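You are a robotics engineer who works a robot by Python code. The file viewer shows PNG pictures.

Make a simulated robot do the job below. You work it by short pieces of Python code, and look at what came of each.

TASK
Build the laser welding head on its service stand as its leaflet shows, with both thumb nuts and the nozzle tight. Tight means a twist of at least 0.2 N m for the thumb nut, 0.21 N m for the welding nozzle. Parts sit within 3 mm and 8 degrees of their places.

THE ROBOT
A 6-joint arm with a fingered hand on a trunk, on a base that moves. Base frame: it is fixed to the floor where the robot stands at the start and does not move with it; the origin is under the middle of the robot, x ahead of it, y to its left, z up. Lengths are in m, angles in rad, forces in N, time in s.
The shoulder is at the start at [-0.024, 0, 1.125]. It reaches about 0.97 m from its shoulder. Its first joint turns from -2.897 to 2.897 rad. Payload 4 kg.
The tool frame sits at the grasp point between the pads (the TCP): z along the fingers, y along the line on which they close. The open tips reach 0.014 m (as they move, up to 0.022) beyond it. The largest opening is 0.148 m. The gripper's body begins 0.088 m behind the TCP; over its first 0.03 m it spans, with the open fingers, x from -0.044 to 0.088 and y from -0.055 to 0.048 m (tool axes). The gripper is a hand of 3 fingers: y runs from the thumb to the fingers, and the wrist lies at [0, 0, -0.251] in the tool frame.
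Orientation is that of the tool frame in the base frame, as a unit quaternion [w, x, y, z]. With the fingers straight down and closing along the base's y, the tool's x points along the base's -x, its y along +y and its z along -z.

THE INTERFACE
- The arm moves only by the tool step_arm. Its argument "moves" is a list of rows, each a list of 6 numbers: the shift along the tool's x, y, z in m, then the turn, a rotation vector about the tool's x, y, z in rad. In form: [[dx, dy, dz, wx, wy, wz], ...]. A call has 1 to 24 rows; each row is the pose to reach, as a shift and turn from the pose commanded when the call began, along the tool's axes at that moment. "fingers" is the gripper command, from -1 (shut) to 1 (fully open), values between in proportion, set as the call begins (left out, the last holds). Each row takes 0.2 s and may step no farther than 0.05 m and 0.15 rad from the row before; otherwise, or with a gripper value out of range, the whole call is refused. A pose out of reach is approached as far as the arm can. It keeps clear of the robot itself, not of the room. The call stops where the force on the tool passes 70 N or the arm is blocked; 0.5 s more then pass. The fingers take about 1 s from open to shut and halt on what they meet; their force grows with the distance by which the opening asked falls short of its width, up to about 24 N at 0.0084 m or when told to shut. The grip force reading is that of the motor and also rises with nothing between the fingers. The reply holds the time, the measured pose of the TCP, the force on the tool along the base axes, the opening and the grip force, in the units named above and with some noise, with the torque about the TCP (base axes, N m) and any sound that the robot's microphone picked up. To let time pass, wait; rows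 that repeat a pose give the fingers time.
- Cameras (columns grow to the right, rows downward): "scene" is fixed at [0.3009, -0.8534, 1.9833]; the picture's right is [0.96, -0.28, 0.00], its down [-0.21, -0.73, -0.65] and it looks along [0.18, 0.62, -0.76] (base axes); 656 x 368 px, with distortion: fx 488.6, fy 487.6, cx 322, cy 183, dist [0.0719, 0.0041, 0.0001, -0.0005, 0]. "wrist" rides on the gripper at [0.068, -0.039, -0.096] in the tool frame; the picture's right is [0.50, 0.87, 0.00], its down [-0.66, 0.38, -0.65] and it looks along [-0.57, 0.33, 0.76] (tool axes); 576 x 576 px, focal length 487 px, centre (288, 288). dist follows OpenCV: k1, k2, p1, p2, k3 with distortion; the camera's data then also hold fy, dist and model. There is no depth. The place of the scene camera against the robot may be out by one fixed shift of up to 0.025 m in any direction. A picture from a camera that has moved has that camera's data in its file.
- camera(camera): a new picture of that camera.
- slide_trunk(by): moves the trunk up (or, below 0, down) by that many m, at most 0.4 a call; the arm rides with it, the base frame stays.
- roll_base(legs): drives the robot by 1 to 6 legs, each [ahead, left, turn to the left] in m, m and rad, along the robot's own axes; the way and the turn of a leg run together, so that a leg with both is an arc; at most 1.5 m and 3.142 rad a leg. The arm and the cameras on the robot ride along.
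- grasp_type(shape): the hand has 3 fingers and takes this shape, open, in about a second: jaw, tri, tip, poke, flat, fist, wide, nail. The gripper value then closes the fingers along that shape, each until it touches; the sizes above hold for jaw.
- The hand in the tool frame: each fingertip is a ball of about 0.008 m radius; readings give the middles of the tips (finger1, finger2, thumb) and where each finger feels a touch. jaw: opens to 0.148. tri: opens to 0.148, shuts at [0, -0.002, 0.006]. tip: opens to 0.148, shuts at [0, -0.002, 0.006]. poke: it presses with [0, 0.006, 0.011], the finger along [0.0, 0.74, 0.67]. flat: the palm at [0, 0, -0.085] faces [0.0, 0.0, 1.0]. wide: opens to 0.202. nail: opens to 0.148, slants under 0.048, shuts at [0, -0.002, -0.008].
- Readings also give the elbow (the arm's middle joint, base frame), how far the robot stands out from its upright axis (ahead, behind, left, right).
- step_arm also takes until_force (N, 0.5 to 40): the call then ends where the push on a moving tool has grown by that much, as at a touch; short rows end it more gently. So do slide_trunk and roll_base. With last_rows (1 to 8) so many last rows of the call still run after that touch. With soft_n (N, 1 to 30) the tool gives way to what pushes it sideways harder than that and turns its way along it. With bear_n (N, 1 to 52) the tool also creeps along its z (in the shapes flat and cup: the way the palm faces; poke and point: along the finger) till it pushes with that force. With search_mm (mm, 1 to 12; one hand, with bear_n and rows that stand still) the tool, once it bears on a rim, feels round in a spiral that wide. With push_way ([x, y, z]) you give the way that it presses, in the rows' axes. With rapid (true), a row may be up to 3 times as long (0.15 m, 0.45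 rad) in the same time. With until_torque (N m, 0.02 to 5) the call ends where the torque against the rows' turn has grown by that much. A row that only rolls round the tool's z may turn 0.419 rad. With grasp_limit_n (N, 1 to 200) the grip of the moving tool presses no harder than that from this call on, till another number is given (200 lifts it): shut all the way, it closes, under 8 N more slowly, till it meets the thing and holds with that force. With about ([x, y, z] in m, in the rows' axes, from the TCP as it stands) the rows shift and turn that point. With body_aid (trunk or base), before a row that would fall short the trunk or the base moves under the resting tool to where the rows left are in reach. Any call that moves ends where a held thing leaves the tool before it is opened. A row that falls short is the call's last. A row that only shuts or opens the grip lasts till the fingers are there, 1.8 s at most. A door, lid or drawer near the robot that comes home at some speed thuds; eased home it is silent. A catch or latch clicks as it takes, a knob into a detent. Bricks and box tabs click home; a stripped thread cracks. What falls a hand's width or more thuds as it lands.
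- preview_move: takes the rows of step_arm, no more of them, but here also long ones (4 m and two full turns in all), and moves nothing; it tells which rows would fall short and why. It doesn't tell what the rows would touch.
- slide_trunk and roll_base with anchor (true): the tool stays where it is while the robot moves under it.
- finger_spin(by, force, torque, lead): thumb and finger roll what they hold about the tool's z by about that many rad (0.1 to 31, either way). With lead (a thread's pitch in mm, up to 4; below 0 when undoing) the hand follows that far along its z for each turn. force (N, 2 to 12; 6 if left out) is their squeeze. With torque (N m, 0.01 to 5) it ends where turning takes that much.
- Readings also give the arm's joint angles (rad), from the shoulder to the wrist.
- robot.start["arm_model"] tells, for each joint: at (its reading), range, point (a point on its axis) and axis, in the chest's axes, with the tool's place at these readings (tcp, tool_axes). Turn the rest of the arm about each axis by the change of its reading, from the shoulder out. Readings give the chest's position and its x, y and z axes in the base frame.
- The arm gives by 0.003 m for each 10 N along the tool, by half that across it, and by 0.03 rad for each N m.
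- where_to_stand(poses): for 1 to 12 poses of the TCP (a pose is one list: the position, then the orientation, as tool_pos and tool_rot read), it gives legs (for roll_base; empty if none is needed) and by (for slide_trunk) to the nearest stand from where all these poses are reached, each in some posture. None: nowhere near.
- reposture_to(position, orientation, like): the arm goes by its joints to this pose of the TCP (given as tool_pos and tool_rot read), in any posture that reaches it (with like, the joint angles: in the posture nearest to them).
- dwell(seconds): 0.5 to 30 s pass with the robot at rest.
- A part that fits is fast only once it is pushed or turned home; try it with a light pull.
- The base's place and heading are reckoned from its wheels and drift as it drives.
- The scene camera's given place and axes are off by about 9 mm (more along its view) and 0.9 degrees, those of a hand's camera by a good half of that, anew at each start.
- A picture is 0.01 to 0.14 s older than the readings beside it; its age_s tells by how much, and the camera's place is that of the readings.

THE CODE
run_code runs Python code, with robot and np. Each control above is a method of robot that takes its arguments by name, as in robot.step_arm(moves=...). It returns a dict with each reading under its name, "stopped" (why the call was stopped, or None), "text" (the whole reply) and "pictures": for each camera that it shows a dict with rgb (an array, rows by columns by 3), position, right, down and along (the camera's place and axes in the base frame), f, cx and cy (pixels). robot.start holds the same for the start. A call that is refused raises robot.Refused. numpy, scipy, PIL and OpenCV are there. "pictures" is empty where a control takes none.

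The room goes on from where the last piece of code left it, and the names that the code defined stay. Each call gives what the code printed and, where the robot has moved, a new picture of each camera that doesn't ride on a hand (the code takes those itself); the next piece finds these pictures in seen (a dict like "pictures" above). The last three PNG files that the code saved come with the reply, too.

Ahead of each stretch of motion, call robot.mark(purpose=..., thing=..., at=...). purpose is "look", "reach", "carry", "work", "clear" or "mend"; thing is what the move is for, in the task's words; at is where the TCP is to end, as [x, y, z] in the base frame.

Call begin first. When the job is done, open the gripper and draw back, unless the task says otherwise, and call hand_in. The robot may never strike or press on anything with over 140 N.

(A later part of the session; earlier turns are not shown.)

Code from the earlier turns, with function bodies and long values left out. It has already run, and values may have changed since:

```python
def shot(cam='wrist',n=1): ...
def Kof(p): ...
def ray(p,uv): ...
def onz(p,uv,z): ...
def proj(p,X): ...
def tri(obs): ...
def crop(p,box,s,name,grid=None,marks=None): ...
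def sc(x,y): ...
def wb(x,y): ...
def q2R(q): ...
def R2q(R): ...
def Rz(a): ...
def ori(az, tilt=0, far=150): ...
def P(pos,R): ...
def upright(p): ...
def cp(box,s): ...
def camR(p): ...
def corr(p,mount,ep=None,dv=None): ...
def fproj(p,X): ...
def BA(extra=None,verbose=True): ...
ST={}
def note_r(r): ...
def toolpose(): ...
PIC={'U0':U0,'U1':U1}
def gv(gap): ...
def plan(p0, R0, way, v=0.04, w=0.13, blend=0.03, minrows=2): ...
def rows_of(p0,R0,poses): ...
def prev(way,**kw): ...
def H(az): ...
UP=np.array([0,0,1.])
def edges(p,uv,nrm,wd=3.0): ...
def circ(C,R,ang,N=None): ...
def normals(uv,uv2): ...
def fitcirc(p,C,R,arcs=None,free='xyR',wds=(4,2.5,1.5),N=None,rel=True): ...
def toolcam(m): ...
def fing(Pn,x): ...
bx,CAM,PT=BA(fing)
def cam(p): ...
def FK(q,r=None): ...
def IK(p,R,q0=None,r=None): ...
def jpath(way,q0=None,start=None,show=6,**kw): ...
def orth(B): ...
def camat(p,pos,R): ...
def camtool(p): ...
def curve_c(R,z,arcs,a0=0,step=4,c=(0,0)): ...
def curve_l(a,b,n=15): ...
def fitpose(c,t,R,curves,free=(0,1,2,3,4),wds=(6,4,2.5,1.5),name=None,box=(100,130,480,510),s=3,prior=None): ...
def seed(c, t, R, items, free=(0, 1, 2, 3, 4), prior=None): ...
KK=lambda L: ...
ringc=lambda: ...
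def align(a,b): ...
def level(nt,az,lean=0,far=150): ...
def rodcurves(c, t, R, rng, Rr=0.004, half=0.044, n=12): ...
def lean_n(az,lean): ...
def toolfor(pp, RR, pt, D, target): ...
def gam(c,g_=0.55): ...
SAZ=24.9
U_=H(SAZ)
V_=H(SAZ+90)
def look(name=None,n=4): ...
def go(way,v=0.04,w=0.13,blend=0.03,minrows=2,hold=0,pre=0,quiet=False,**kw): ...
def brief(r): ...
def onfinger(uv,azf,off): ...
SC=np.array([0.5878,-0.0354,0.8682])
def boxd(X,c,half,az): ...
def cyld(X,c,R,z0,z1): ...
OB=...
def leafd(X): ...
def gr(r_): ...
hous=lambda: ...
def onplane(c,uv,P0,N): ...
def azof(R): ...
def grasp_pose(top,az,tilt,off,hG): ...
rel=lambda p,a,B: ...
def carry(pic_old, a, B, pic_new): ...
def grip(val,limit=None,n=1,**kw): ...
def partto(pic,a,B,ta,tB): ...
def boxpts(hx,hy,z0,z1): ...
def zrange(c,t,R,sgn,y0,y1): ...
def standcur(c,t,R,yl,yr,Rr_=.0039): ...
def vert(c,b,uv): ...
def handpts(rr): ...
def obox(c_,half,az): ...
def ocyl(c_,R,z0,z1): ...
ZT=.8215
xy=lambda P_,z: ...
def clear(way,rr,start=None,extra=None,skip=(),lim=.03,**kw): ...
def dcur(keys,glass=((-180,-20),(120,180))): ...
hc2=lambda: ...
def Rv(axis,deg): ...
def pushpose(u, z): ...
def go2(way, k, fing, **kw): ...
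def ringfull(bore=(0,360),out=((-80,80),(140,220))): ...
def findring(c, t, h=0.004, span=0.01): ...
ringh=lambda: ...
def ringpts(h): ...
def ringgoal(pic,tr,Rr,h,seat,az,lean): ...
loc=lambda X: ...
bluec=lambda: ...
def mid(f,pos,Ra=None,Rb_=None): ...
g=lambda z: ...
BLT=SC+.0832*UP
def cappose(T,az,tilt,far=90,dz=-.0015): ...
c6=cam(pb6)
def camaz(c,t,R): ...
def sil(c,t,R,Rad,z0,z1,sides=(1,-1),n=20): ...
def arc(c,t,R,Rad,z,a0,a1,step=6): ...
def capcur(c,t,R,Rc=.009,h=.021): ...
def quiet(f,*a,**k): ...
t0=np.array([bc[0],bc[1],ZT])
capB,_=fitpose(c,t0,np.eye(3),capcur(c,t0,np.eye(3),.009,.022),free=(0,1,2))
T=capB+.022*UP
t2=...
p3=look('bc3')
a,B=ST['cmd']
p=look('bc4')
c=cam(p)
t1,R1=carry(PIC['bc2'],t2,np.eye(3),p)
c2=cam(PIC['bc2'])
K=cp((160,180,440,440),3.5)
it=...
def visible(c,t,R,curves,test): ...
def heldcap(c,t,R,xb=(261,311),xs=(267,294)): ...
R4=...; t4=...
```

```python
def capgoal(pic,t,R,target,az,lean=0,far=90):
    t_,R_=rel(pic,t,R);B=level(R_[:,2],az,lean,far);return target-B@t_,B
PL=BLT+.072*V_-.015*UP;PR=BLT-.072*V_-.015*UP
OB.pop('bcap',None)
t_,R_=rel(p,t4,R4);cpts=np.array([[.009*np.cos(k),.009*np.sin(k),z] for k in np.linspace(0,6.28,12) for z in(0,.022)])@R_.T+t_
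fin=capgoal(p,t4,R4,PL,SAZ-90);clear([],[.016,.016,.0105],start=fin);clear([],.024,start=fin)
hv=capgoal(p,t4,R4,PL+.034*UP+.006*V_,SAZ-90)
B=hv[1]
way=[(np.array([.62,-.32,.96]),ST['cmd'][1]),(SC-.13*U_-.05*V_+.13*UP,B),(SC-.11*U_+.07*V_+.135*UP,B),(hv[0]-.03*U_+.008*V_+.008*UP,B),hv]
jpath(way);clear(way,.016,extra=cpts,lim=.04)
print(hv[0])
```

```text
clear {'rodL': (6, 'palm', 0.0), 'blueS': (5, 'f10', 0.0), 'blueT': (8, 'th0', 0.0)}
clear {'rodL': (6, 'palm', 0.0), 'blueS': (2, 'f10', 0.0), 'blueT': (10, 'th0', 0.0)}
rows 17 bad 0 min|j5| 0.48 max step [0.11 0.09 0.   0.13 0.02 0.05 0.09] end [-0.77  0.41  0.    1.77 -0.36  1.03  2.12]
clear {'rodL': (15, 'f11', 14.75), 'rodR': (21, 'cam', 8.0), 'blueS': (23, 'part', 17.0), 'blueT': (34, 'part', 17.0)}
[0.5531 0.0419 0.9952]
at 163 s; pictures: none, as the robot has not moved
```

```python
r=go(way,v=.04,w=.12)
p=look('bc5');c=cam(p)
t1,R1=carry(PIC['bc4'],t4,R4,p)
t5,R5=fitpose(gam(c),t1,R1,heldcap(c,t1,R1),free=(0,1,2,3,4),wds=(4,2.5,1.5),name='b.png',box=(200,250,360,410),s=5,prior=[.003,.003,.001,.05,.05,.05])
print(rel(p,t5,R5)[0],R5[:,2],np.degrees(np.arccos(-rel(p,t5,R5)[1][2,2])))
crop(gam(c),(140,260,460,576),3.2,'a.png',grid=20,marks=np.vstack([fproj(c,circ(PL+z*UP,R_,np.radians(np.arange(0,360,20)))) for z,R_ in((0,.0035),(.013,.003),(0,.012))]))
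```

```text
t: 166.6 | tool_pos: [0.5507, 0.0431, 0.993] | force: [-0.4, 0.5, -0.1] | moment: [-0.04, 0.0, 0.0] | finger_gap: 0.0137 | finger_force: 6.8 | fingertips: [[0.0144, 0.0081, 0.0047], [-0.014, 0.0076, 0.0058], [-0.0006, -0.0097, 0.0049]] | touch: [[0.0093, 0.0064, 0.0044], [-0.008, 0.006, 0.0048], [-0.0001, -0.0054, 0.007]] | joint angles: [-0.775, 0.417, 0.0, 1.772, -0.367, 1.033, 2.119]
  err mm [-2.2  0.4 -2.1] deg [-0.15  0.1   0.2 ]
fit [0.5528 0.0347 0.969 ] rot [-2.44 -2.15  0.  ] med 0.09 p80 0.27 sd [0.0001 0.0002 0.0002 0.0087 0.0115]
[0.0004 0.0015 0.0253] [-0.0358  0.0451  0.9983] 11.942812521620302
at 167 s; pictures: scene, b.png, a.png
```

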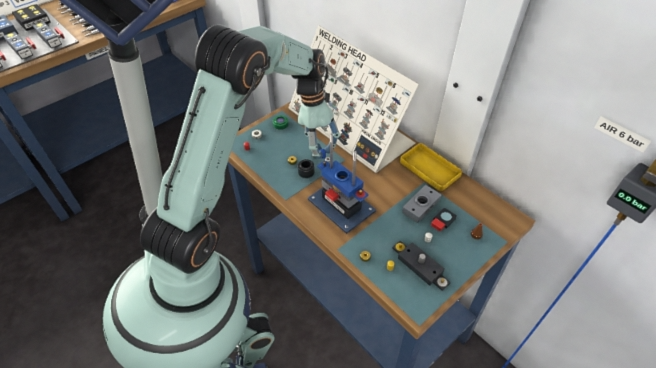

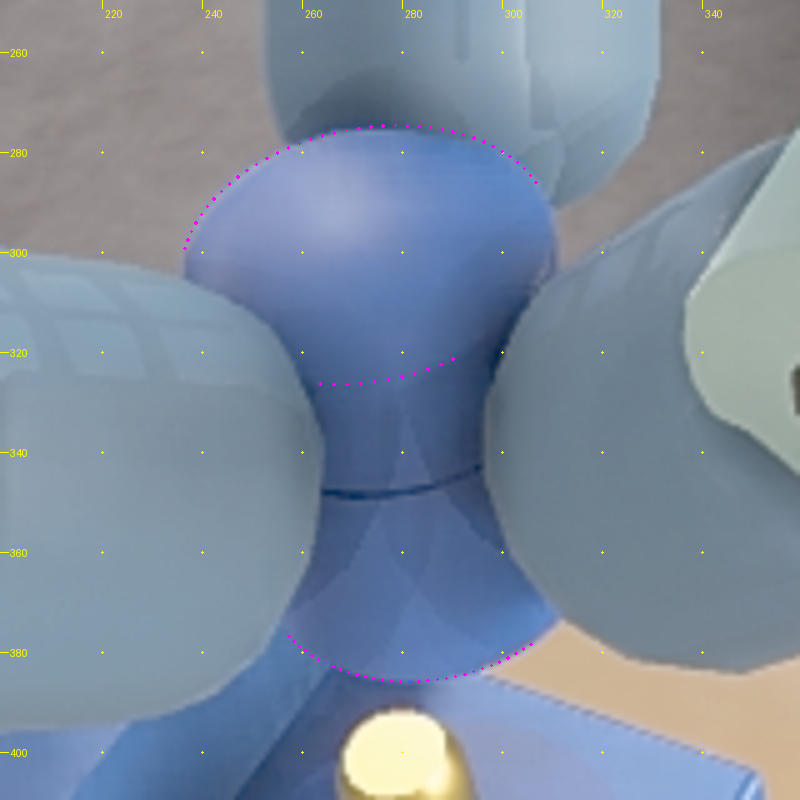

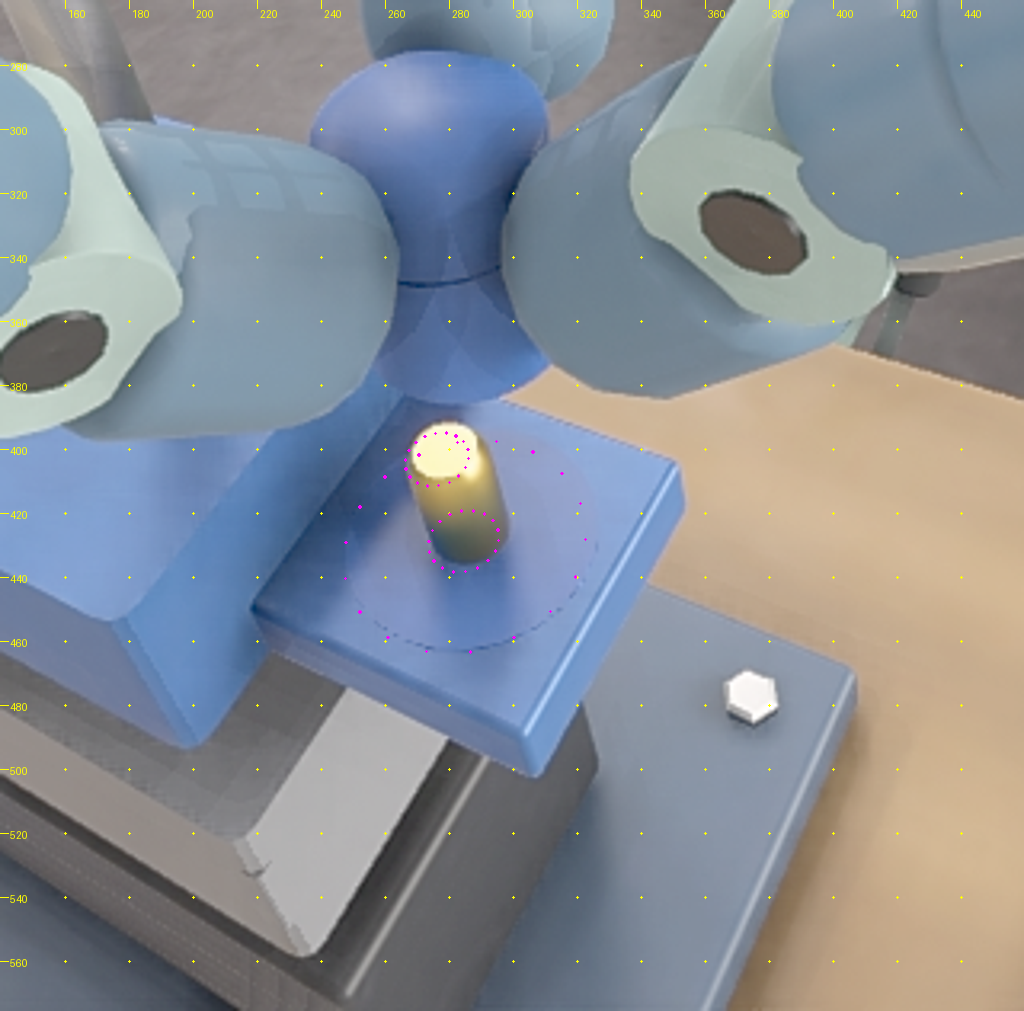

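```python
g6=gam(c6)
cur=[curve_c(.0148,.004,[(60,150),(210,300)]),curve_c(.02,.0025,[(120,240)]),curve_l([-.028,.05,-.022],[-.028,-.05,-.022],40),curve_l([-.0277,.05,-.0003],[-.0277,-.05,-.0003],40),curve_l([.0277,.038,0],[.0277,.02,0],12),curve_l([.0277,-.038,0],[.0277,-.02,0],12),curve_l([-.02,.0556,0],[.02,.0556,0],20),curve_l([-.02,-.0556,0],[.02,-.0556,0],20)]
t6,R6=fitpose(g6,BLT,Rz(SAZ),cur,free=(0,1,2,3,4,5),wds=(4,2.5,1.5),name='b.png',box=(70,130,520,270),s=3)
def loc(c_,t,R,uv,z): return (R.T@(onplane(c_,uv,t+R@[0,0,z],R[:,2])-t)*1000).round(1)
for z in(-.014,-.015,-.016):
    print(z,[loc(c6,t6,R6,q,z) for q in[(88.8,226.7),(108,188),(497.7,220.3),(476,182.5),(128.5,209),(455,203.7),(459,215.7),(125,221)]])
print([loc(c6,t6,R6,q,-.022) for q in[(93.5,240.3),(493.5,234.5)]])
crop(gam(c),(200,370,370,520),6,'a.png',grid=10)
```

```text
fit [ 0.5865 -0.0355  0.9523] rot [-0.04  0.26  0.19] med 0.11 p80 0.29 sd [0.0002 0.0001 0.0001 0.0018 0.0018 0.0035]
-0.014 [array([-16.3,  85.6, -14. ]), array([ 15. ,  86.1, -14. ]), array([-16. , -85.5, -14. ]), array([ 14.9, -85.3, -14. ]), array([ -3.2,  72. , -14. ]), array([ -2.8, -71.1, -14. ]), array([-12.1, -70.4, -14. ]), array([-12.5,  71.3, -14. ])]
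-0.015 [array([-14.9,  86.3, -15. ]), array([ 16.7,  86.8, -15. ]), array([-14.5, -86.2, -15. ]), array([ 16.6, -86.1, -15. ]), array([ -1.6,  72.7, -15. ]), array([ -1.3, -71.7, -15. ]), array([-10.7, -71. , -15. ]), array([-11. ,  71.9, -15. ])]
-0.016 [array([-13.4,  87.1, -16. ]), array([ 18.4,  87.5, -16. ]), array([-13.1, -87. , -16. ]), array([ 18.3, -86.8, -16. ]), array([ -0.1,  73.3, -16. ]), array([  0.3, -72.3, -16. ]), array([ -9.2, -71.6, -16. ]), array([ -9.5,  72.5, -16. ])]
[array([-15. ,  86.3, -22. ]), array([-15. , -86.2, -22. ])]
at 167 s; pictures: b.png, a.png
```

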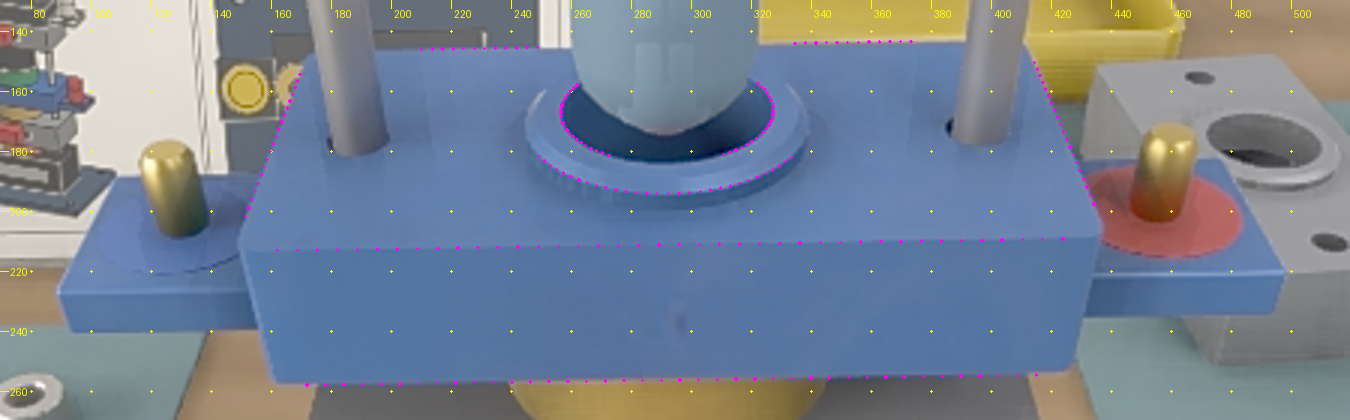

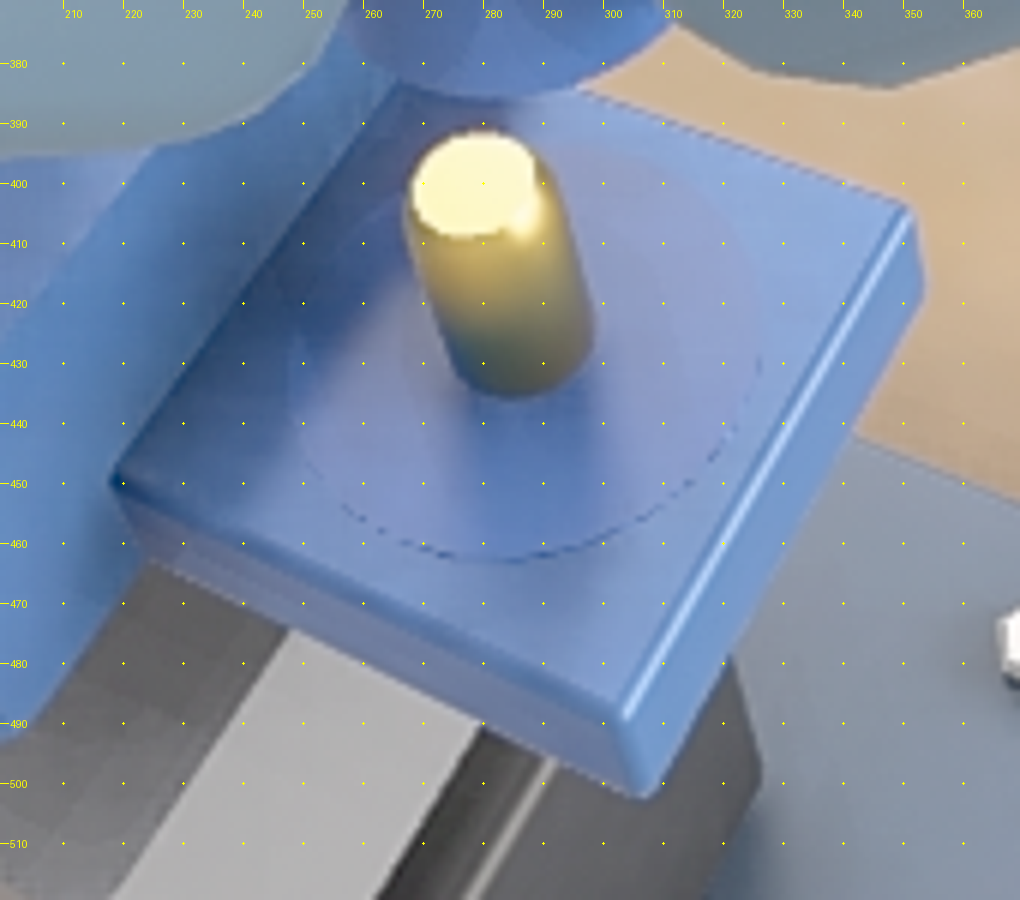

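```python
def tabcur(c,t,R,s=1):
    return [curve_l([-.0158,s*-.002,-.0002],[-.0158,s*.013,-.0002],15),curve_l([.0158,s*-.013,-.0078],[.0158,s*.013,-.0078],25),curve_l([-.014,s*.0148,-.0078],[.014,s*.0148,-.0078],25),curve_l([-.008,s*-.0155,0],[.014,s*-.0155,0],20)]
K=cp((200,370,370,520),6)
tp,Rp=seed(c,PL+.001*UP,Rz(SAZ),[('p',[.016,-.0155,0],K(112,484)),('p',[.0157,.0147,-.008],K(645,800)),('p',[-.0157,.0147,0],K(910,205)),('p',[-.0157,.0147,-.008],K(925,295)),('p',[.016,-.0155,-.008],K(148,560))],free=(0,1,2,5))
tp,Rp=fitpose(gam(c),tp,Rp,tabcur(c,tp,Rp),free=(0,1,2,5),wds=(3,2,1.5),name='a.png',box=(200,370,370,520),s=6)
print(tp-PL,azof(Rp))
print('disc',[loc(c,tp,Rp,K(*q),0.0003) for q in[(500,562),(760,365),(300,450),(700,180),(690,484)]])
print('base',[loc(c,tp,Rp,K(*q),0.0003) for q in[(515,398),(595,325),(455,365),(570,375)]])
for h in(.012,.013,.014):print(h,[loc(c,tp,Rp,K(*q),h) for q in[(474,184),(412,192),(536,175),(485,131),(463,237)]])
```

```text
seed rms 0.4
fit [0.557  0.0307 0.938 ] rot [ 0.   0.  -0.2] med 0.23 p80 0.44 sd [0.0001 0.0002 0.0003 0.0043]
[-0.0005  0.0008  0.0016] 25.01699806259981
disc [array([11.3,  5.9,  0.3]), array([-3.6, 12.2,  0.3]), array([10.4, -6.8,  0.3]), array([-12.4,   3.9,   0.3]), array([ 3.7, 12.3,  0.3])]
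base [array([3.2, 1.7, 0.3]), array([-2.2,  3.3,  0.3]), array([ 2.8, -2.2,  0.3]), array([0.9, 3.6, 0.3])]
0.012 [array([-0.7, -0.4, 12. ]), array([ 1. , -3.1, 12. ]), array([-2.4,  2.2, 12. ]), array([-3.7, -1.7, 12. ]), array([ 2.2,  0.8, 12. ])]
0.013 [array([-0.1,  0.2, 13. ]), array([ 1.6, -2.4, 13. ]), array([-1.8,  2.8, 13. ]), array([-3.1, -1. , 13. ]), array([ 2.8,  1.4, 13. ])]
0.014 [array([ 0.5,  0.8, 14. ]), array([ 2.1, -1.8, 14. ]), array([-1.2,  3.3, 14. ]), array([-2.5, -0.4, 14. ]), array([ 3.3,  1.9, 14. ])]
at 167 s; pictures: a.png
```

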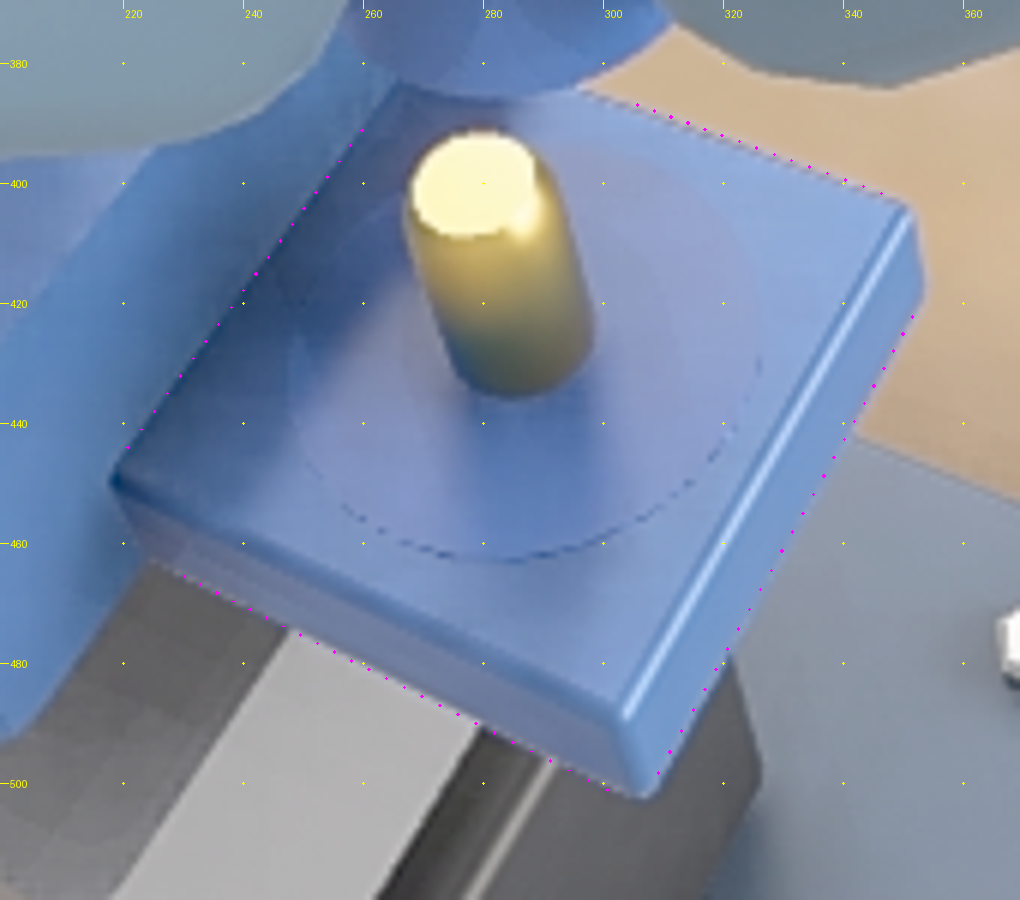

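```python
pp,RR=camtool(p)
pin=tp+Rp@[-.0001,.0002,0]
gc=lambda z,o=.0004:(pp+(pin+z*UP+o*V_-t5),RR)
clear([gc(.016),gc(0)],[.016,.016,.0105])
robot.mark(purpose='carry',thing='blue cap',at=gc(0)[0].tolist())
r=go([gc(.021),gc(.0165)],v=.007,blend=.003)
r=go([gc(-.002,.0002)],v=.004,until_force=4)
p=look('bc6');c=cam(p)
t1,R1=carry(PIC['bc5'],t5,R5,p);print(t1-pin)
crop(gam(c),(140,200,460,520),3.2,'a.png',grid=20)
```

```text
clear {'rodL': (9, 'palm', 2.0), 'blueS': (8, 'f10', 2.0), 'blueT': (9, 'th0', 2.0)}
t: 167.8 | tool_pos: [0.5559, 0.0379, 0.9783] | force: [0.2, 0.7, 0.6] | moment: [0.02, 0.01, -0.01] | finger_gap: 0.0137 | finger_force: 6.8 | fingertips: [[0.0144, 0.0081, 0.0047], [-0.014, 0.0076, 0.0058], [-0.0006, -0.0097, 0.0049]] | touch: [[0.0092, 0.0055, 0.0044], [-0.0086, 0.0062, 0.0053], [-0.0002, -0.0048, 0.0071]] | joint angles: [-0.761, 0.44, 0.0, 1.782, -0.377, 0.997, 2.122]
  err mm [ 1.5 -0.4 -0.2] deg [-0.06 -0.1   0.01]
t: 169.7 | tool_pos: [0.5559, 0.0383, 0.9619] | force: [-0.6, -0.9, 3.4] | moment: [0.0, 0.02, 0.0] | finger_gap: 0.013 | finger_force: 7.1 | fingertips: [[0.0139, 0.0086, 0.0049], [-0.0145, 0.0095, 0.005], [-0.0006, -0.0097, 0.0049]] | touch: [[0.0091, 0.0072, 0.0059], [-0.0089, 0.0071, 0.0055], [0.0004, -0.0038, 0.0061]] | joint angles: [-0.757, 0.468, 0.0, 1.791, -0.387, 0.962, 2.136]
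  err mm [ 1.6 -0.7  1.6] deg [-0.11 -0.07 -0.05]
[ 0.0007 -0.0009 -0.0004]
at 170 s; pictures: scene, a.png
```

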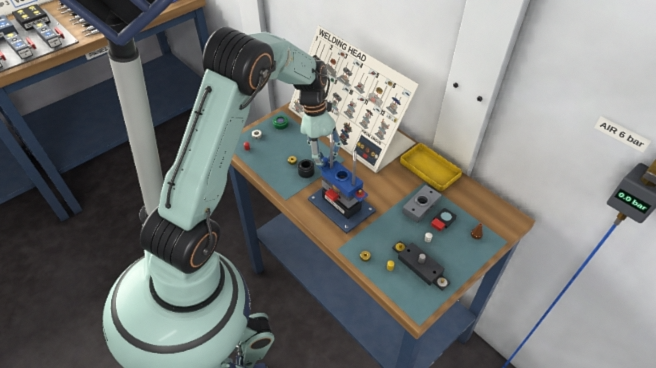

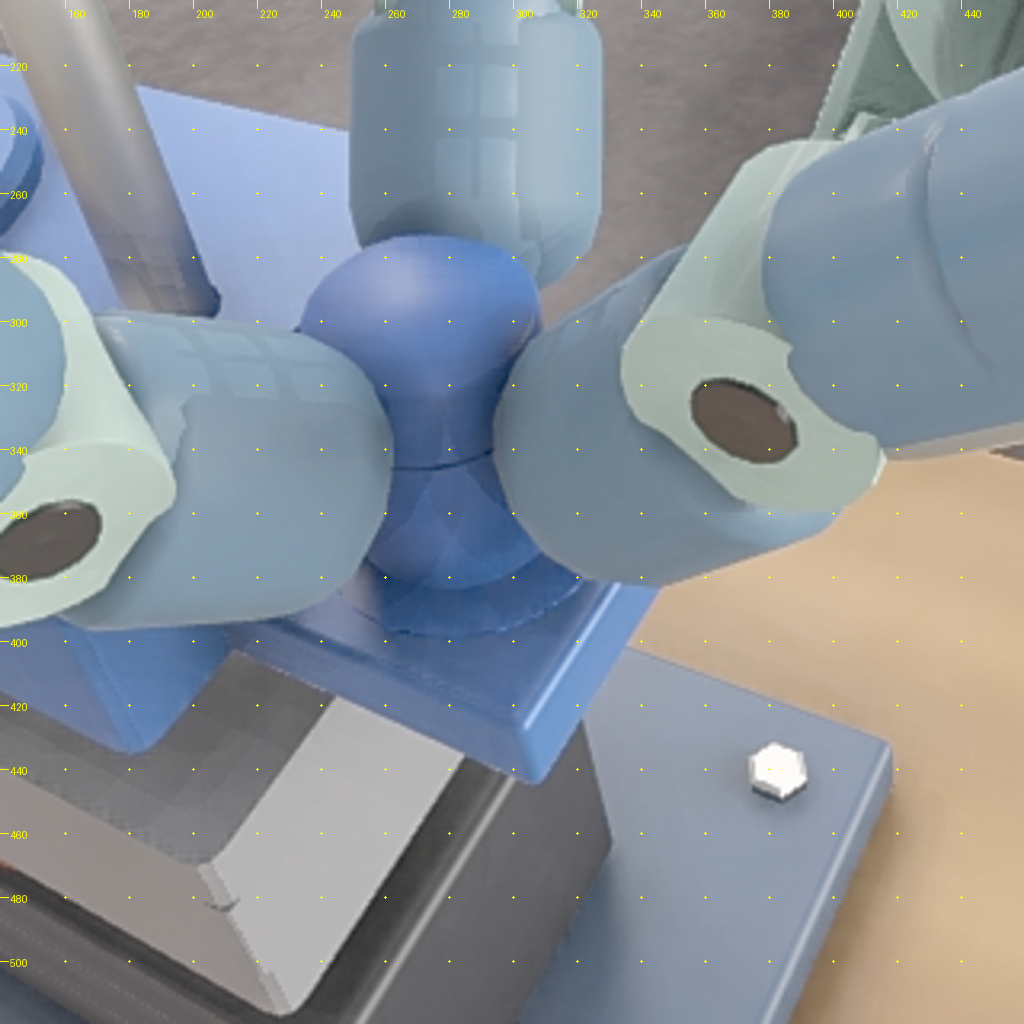

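```python
t6_,R6_=fitpose(gam(c),t1,R1,heldcap(c,t1,R1,xb=(258,306)),free=(0,1,2,3,4),wds=(4,2.5,1.5),prior=[.003,.003,.001,.05,.05,.05])
cur=[curve_l([.0158,-.01,-.0078],[.0158,.013,-.0078],25),curve_l([-.010,.0148,-.0078],[.014,.0148,-.0078],25),curve_l([.028,-.02,-.0078],[.028,-.04,-.0078],15),curve_l([.018,-.0155,-.0078],[.026,-.0155,-.0078],10)]
tq,Rq=fitpose(gam(c),tp,Rp,cur,free=(0,1,2),wds=(5,3,1.5),prior=[.002,.002,.0007,1,1,1],name='a.png',box=(140,260,400,480),s=4)
print('cap bottom vs pin base',(Rq.T@(t6_-tq)*1000).round(1),R6_[:,2])
rc=PT['redcap'].copy()
for az in(-65,-20,25,70,115):
    a,B=cappose(rc,az,17);q,e,ok=IK(a,B,np.array([-1.2,.7,0,1.6,0,.7,0.]));print(az,q.round(2),ok)
    clear([],.028,start=(a,B),skip=('redcap',))
a,B=cappose(PR+.022*UP,SAZ+90,14);q,e,ok=IK(a,B,np.array([-.3,.3,0,2.,0,.6,-1.6]));print(q.round(2),ok)
```

```text
fit [0.5576 0.0291 0.9379] rot [-0.08 -0.01  0.  ] med 0.09 p80 0.39 sd [0.0001 0.0002 0.0002 0.0085 0.0073]
fit [0.5581 0.0315 0.9398] rot [0. 0. 0.] med 0.07 p80 0.18 sd [0.0001 0.0002 0.0003]
cap bottom vs pin base [-1.5 -1.9 -1.9] [-0.0373  0.0485  0.9981]
-65 [-1.29  0.95  0.    1.35 -0.37  1.06  2.65] True
clear {'white': (30, 'f10', 0.0)}
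-20 [-1.33  0.85  0.    1.59 -0.61  0.8   2.14] True
clear {'white': (17, 'f10', 0.0)}
25 [-1.3   0.75  0.    1.81 -0.83  0.48  1.58] True
clear {'white': (23, 'f10', 0.0)}
70 [-1.2   0.7   0.    1.9  -0.52  0.22  0.44] True
clear {'white': (25, 'f20', 0.0)}
115 [-1.09  0.73  0.    1.8   0.32  0.39 -1.22] True
clear {'white': (17, 'f20', 0.0)}
[-0.17  0.39  0.    1.87  0.29  0.84 -2.04] True
at 170 s; pictures: a.png
```

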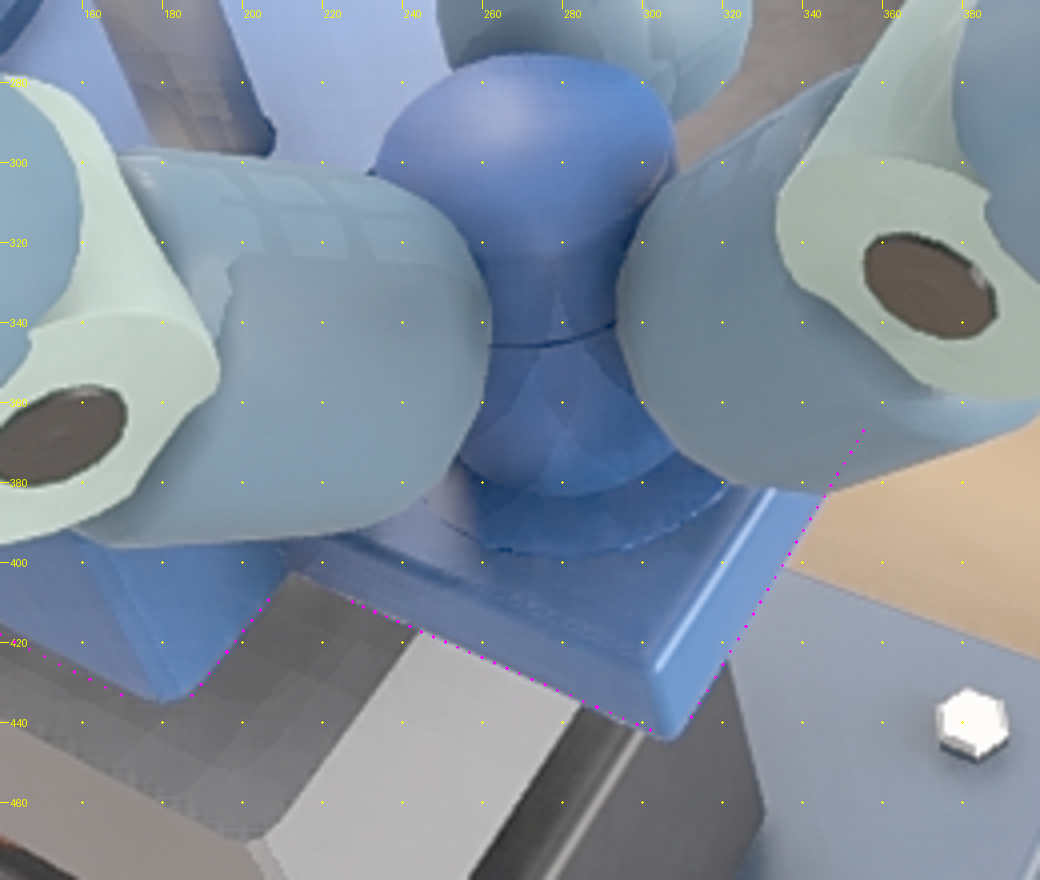

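```python
OB['bcapS']=ocyl(PL,.009,PL[2],PL[2]+.023)
p0,R0=ST['cmd']
a,B=cappose(rc,25,15);hv=a+.05*UP-.01*H(25)
w1=[(p0+.024*UP+.004*V_,R0),(p0+.045*UP+.05*V_-.01*U_,R0)]
w2=[(np.array([.43,.21,.965]),ori(-10,12,90)),(hv,B)]
jpath(w1+w2);clear(w1+w2,.024,lim=.04)
```

```text
rows 16 bad 0 min|j5| 0.56 max step [0.06 0.03 0.   0.02 0.04 0.05 0.08] end [-1.32  0.64  0.    1.82 -0.65  0.56  1.4 ]
clear {'rodL': (8, 'palm', 0.0), 'h1': (40, 'f10', 0.0), 'redcap': (40, 'th0', 16.0), 'blueS': (3, 'f10', 0.0), 'blueC': (40, 'f20', 0.0), 'blueT': (11, 'th0', 0.0), 'bcapS': (3, 'f20', 0.0)}
at 170 s; pictures: none, as the robot has not moved
```

```python
robot.mark(purpose='clear',thing='blue cap',at=w1[-1][0].tolist())
r=grip(gr(.0235),limit=200)
r=go(w1[:1],v=.012)
pq=look('bc7')
robot.mark(purpose='reach',thing='red cap',at=a.tolist())
r=go(w1[1:]+w2,v=.035,w=.13,fingers=gr(.028))
p=look('rc1');c=cam(p)
crop(gam(cam(pq)),(140,220,460,540),3,'b.png',grid=20)
t0=np.array([rc[0],rc[1],ZT])
crop(gam(c),(0,0,576,576),1.8,'a.png',grid=40,marks=fproj(c,circ(rc,.009,np.radians(np.arange(0,360,20)))))
```

```text
t: 170.9 | tool_pos: [0.5557, 0.0389, 0.9611] | force: [0.6, 0.0, 0.1] | mean force: [-0.17, -0.35, 1.2] | moment: [-0.01, 0.03, 0.02] | finger_gap: 0.0327 | finger_force: 0.1 | fingertips: [[0.0199, 0.012, 0.0048], [-0.0207, 0.0124, 0.0062], [-0.0003, -0.0232, 0.0059]] | joint angles: [-0.757, 0.469, 0.0, 1.792, -0.387, 0.958, 2.136]
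t: 172.2 | tool_pos: [0.5542, 0.0418, 0.984] | force: [0.2, -0.4, -0.4] | moment: [0.03, -0.03, -0.01] | finger_gap: 0.0315 | finger_force: 0.1 | fingertips: [[0.0199, 0.0122, 0.0055], [-0.0207, 0.0124, 0.0062], [-0.0003, -0.0232, 0.0059]] | joint angles: [-0.77, 0.433, 0.0, 1.773, -0.372, 1.012, 2.122]
  err mm [ 0.7  1.1 -1.3] deg [ 0.12 -0.    0.02]
t: 175.8 | tool_pos: [0.3613, 0.2742, 0.8957] | force: [1.2, -0.3, 0.2] | moment: [-0.04, -0.01, -0.01] | finger_gap: 0.0396 | finger_force: 0.0 | fingertips: [[0.0238, 0.0141, 0.0065], [-0.0237, 0.0141, 0.006], [0.0005, -0.0275, 0.0053]] | joint angles: [-1.311, 0.646, 0.0, 1.822, -0.642, 0.562, 1.396]
  err mm [ 2.9 -1.2 -1.2] deg [-0.03  0.09 -0.11]
at 176 s; pictures: scene, b.png, a.png
```

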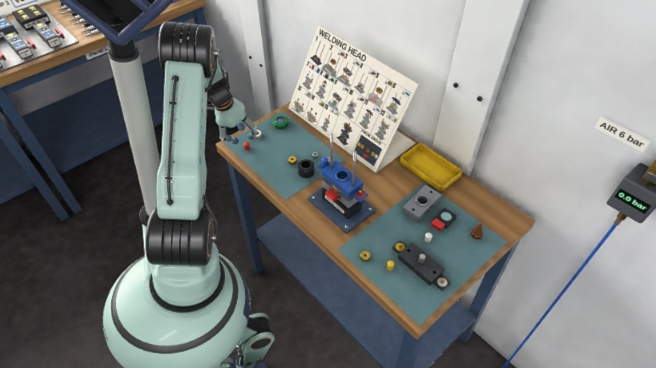

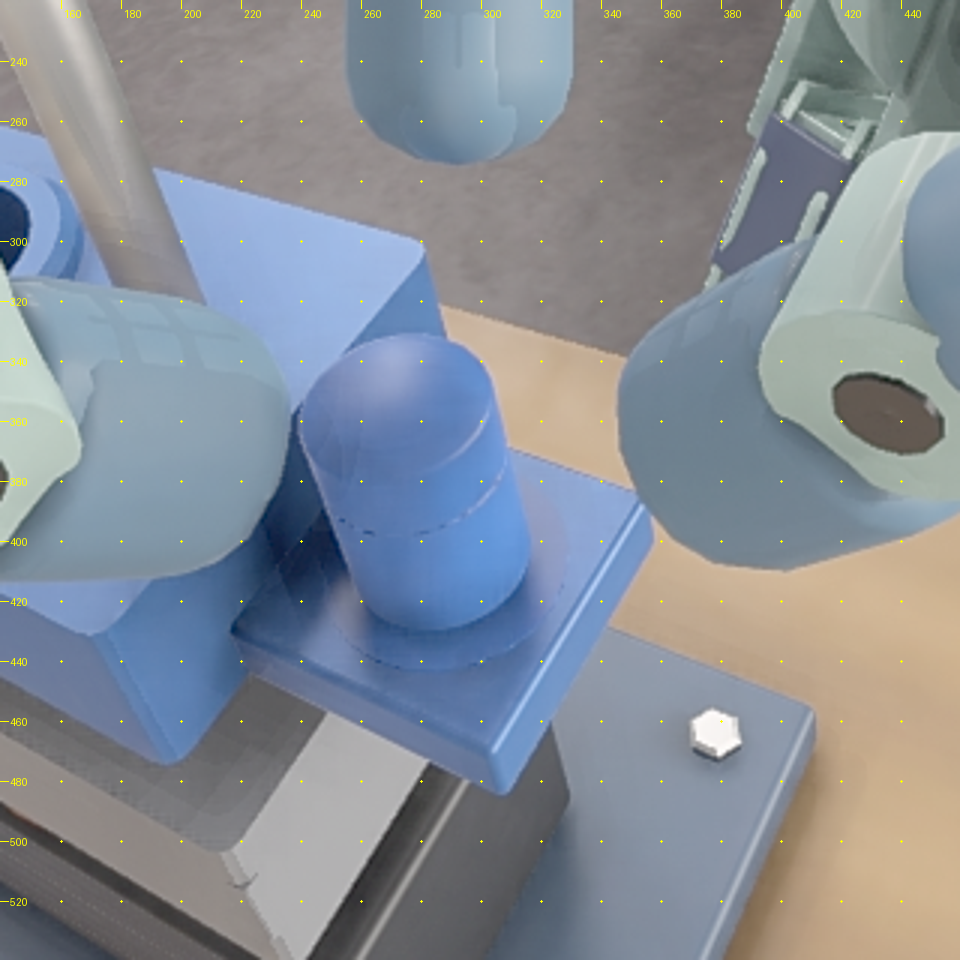

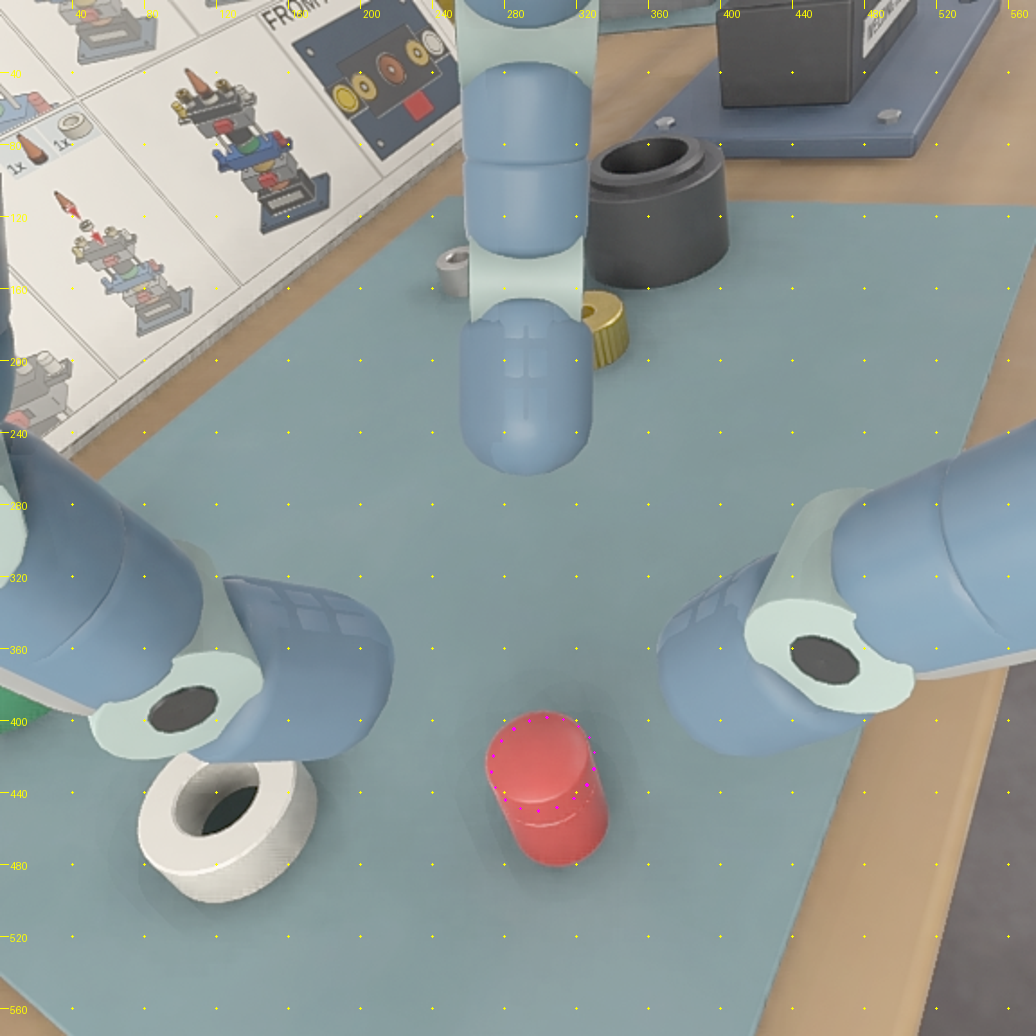

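```python
I3=np.eye(3)
def fitcap(c,t0,wds=(9,6,4,2.5,1.5),name='b.png',box=(230,360,370,510),**k):
    t,_=fitpose(c,t0,I3,capcur(c,t0,I3,.009,.022),free=(0,1),wds=wds)
    t,_=fitpose(c,t,I3,capcur(c,t,I3,.009,.022),free=(0,1,2),wds=(2.5,1.5),name=name,box=box,s=5,**k);return t
capB=fitcap(c,t0)
assert abs(capB[2]-ZT)<.003
T=capB+.022*UP
a,B=cappose(T-.0003*H(25),25,15,dz=-.0028)
robot.mark(purpose='reach',thing='red cap',at=a.tolist())
r=go([(a+.022*UP,B),(a,B)],v=.014,blend=.01)
p=look('rc2');c=cam(p)
t2,_=fitpose(c,capB,I3,capcur(c,capB,I3,.009,.022),free=(0,1,2),name='a.png',box=(160,180,440,440),s=3.5)
print(rel(p,t2+.022*UP,I3)[0], B.T@(T-a))
```

```text
fit [0.3698 0.2803 0.8215] rot [0. 0. 0.] med 0.29 p80 0.47 sd [0.0001 0.    ]
fit [0.3698 0.2803 0.8216] rot [0. 0. 0.] med 0.29 p80 0.44 sd [0.0003 0.0001 0.0005]
t: 177.4 | tool_pos: [0.3673, 0.278, 0.8466] | force: [-0.2, 0.3, -0.6] | moment: [0.01, 0.0, 0.0] | finger_gap: 0.0396 | finger_force: 0.1 | fingertips: [[0.0238, 0.0141, 0.0065], [-0.0237, 0.0141, 0.006], [0.0005, -0.0275, 0.0053]] | joint angles: [-1.288, 0.754, 0.0, 1.791, -0.728, 0.492, 1.477]
  err mm [-1.  -0.8 -0.4] deg [-0.08  0.25 -0.14]
fit [0.3674 0.28   0.8208] rot [0. 0. 0.] med 0.17 p80 0.29 sd [0.0001 0.0001 0.0001]
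[0.     0.0011 0.0032] [-0.      0.001   0.0034]
at 177 s; pictures: scene, b.png, a.png
```

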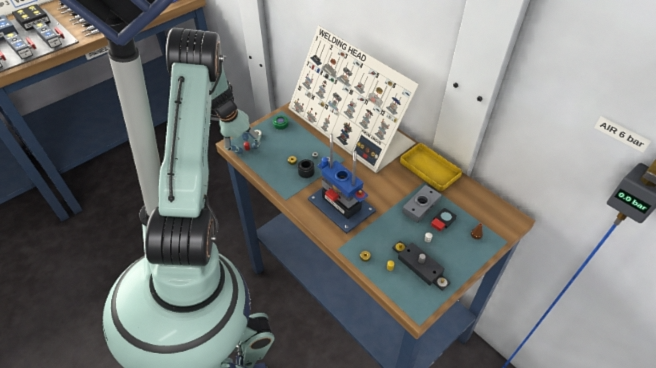

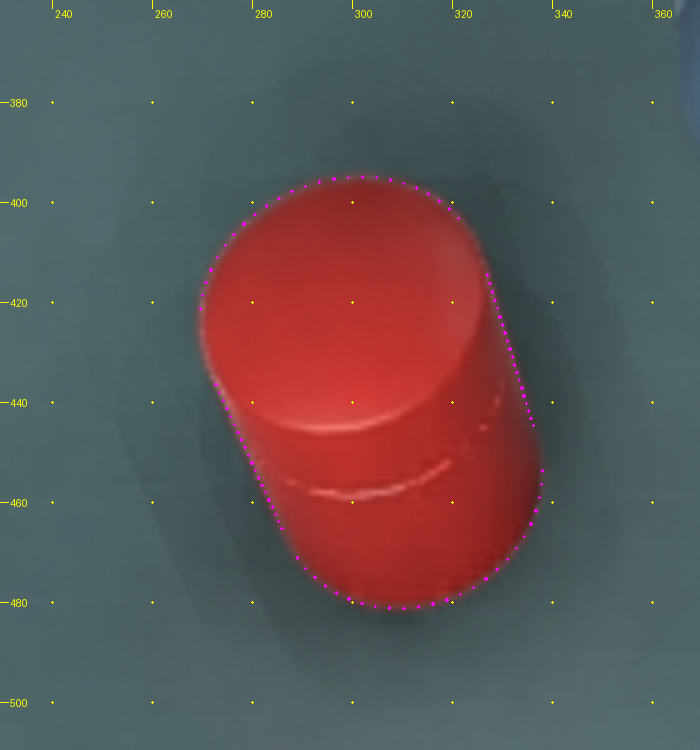

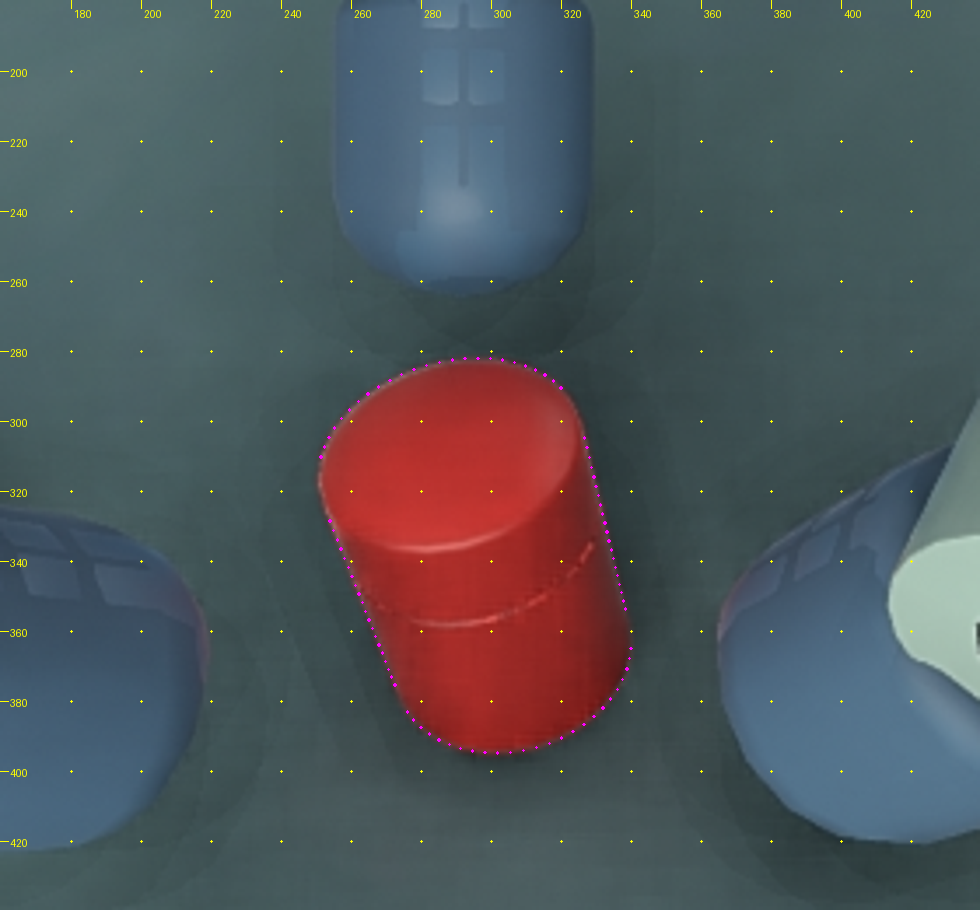

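```python
r=grip(-1,limit=7)
p=look('rc3');c=cam(p)
pp,RR=camtool(p)
tt,Rt=rel(PIC['bc4'],t4,R4)
t1,R1=pp+RR@(tt+[0,.0005,-.0005]),RR@Rt
t3,R3=fitpose(gam(c),t1,R1,heldcap(c,t1,R1,xb=(259,308)),free=(0,1,2,3,4),wds=(6,4,2.5,1.5),name='a.png',box=(200,250,360,410),s=5,prior=[.003,.003,.001,.05,.05,.05])
print(rel(p,t3,R3)[0],R3[:,2],np.degrees(np.arccos(-rel(p,t3,R3)[1][2,2])))
OB.pop('redcap',None)
t_,R_=rel(p,t3,R3);cpts=np.array([[.009*np.cos(k),.009*np.sin(k),z] for k in np.linspace(0,6.28,12) for z in(0,.022)])@R_.T+t_
PR=BLT-.072*V_-.014*UP
fin=capgoal(p,t3,R3,PR,SAZ+90);clear([],[.016,.016,.0105],start=fin)
hv=capgoal(p,t3,R3,PR+.034*UP-.006*V_,SAZ+90)
B=hv[1]
way=[(pp+.05*UP,RR),(np.array([.40,.12,.98]),ori(50,12,90)),(SC-.13*U_-.0*V_+.135*UP,ori(95,12,90)),(SC-.10*U_-.085*V_+.135*UP,B),(hv[0]-.03*U_-.008*V_+.008*UP,B),hv]
jpath(way);clear(way,.016,extra=cpts,lim=.04)
```

```text
t: 179.0 | tool_pos: [0.3672, 0.2779, 0.8468] | force: [-0.1, -0.9, -0.2] | mean force: [-0.08, 0.22, 0.02] | moment: [0.04, -0.03, 0.02] | finger_gap: 0.0163 | finger_force: 4.9 | fingertips: [[0.0119, 0.0065, 0.0048], [-0.0146, 0.008, 0.0052], [0.0002, -0.0142, 0.0052]] | touch: [[0.0059, 0.0037, 0.0051], [-0.0087, 0.0047, 0.0052], [-0.0012, -0.0087, 0.0069]] | joint angles: [-1.288, 0.754, 0.0, 1.792, -0.728, 0.492, 1.477]
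fit [0.3695 0.2795 0.8213] rot [-2.76 -2.34  0.  ] med 0.14 p80 0.34 sd [0.0002 0.0001 0.0002 0.005  0.0062]
[-0.0012 -0.0028  0.0246] [-0.0308 -0.0942  0.9951] 11.610290633376309
clear {'rodR': (-2, 'palm', 0.0), 'blueS': (1, 'f10', 0.0), 'blueT': (10, 'th0', 0.0)}
rows 19 bad 0 min|j5| 0.44 max step [0.13 0.1  0.   0.12 0.14 0.06 0.36] end [-0.18  0.28  0.    1.93  0.25  0.8  -2.01]
clear {'rodR': (10, 'f21', 17.5), 'white': (30, 'f10', 0.0), 'blueS': (24, 'part', 19.0), 'blueT': (35, 'part', 19.0)}
at 179 s; pictures: scene, a.png
```

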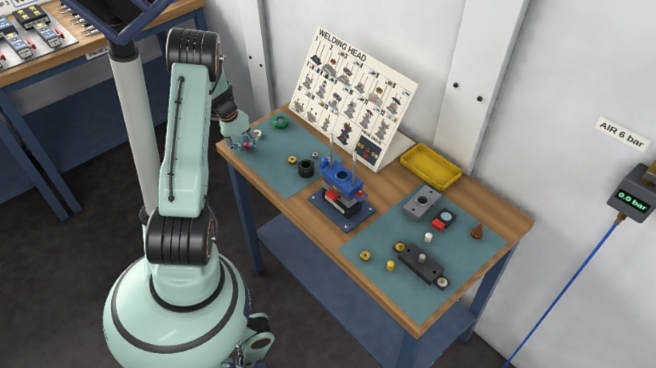

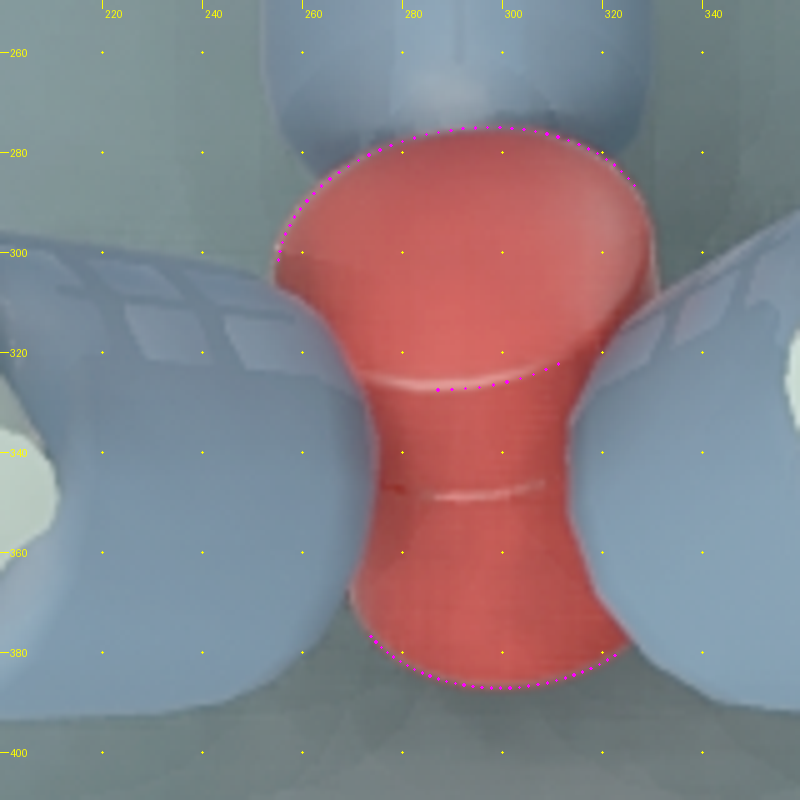

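```python
B=ori(SAZ+90,14.5,90)
hv=(PR+.034*UP-.007*V_-B@t_,B)
way=[(pp+.05*UP,RR),(np.array([.40,.12,.98]),ori(55,10,90)),(SC-.13*U_-.0*V_+.135*UP,ori(95,12,90)),(SC-.10*U_-.085*V_+.135*UP,B),(hv[0]-.03*U_-.008*V_+.008*UP,B),hv]
jpath(way);clear(way,.016,extra=cpts,lim=.04)
robot.mark(purpose='carry',thing='red cap',at=(PR-B@t_).tolist())
r=go(way,v=.04,w=.12)
p=look('rc4');c=cam(p)
t1,R1=carry(PIC['rc3'],t3,R3,p)
crop(gam(c),(140,240,460,560),3.2,'a.png',grid=20,marks=np.vstack([fproj(c,circ(PR+z*UP,R_,np.radians(np.arange(0,360,20)))) for z,R_ in((0,.0035),(.013,.003),(0,.012))]+[fproj(c,np.vstack([k[0] for k in capcur(c,t1,R1,.009,.022)])@R1.T+t1)]))
```

```text
rows 19 bad 0 min|j5| 0.47 max step [0.14 0.1  0.   0.12 0.12 0.07 0.34] end [-0.15  0.33  0.    1.84  0.28  0.92 -2.04]
clear {'rodR': (15, 'f20', 17.75), 'white': (30, 'f10', 0.0), 'blueS': (25, 'part', 19.0), 'blueT': (34, 'part', 19.0)}
t: 183.3 | tool_pos: [0.6213, -0.1091, 0.9993] | force: [0.3, -0.5, -0.6] | moment: [0.01, -0.04, -0.01] | finger_gap: 0.0154 | finger_force: 5.1 | fingertips: [[0.0124, 0.006, 0.005], [-0.0146, 0.008, 0.0052], [0.0002, -0.0142, 0.0052]] | touch: [[0.0063, 0.0036, 0.0054], [-0.0085, 0.0053, 0.005], [-0.0002, -0.0092, 0.0073]] | joint angles: [-0.154, 0.333, 0.0, 1.838, 0.279, 0.93, -2.033]
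  err mm [0.2 1.2 2.4] deg [0.03 0.01 0.14]
at 183 s; pictures: scene, a.png
```

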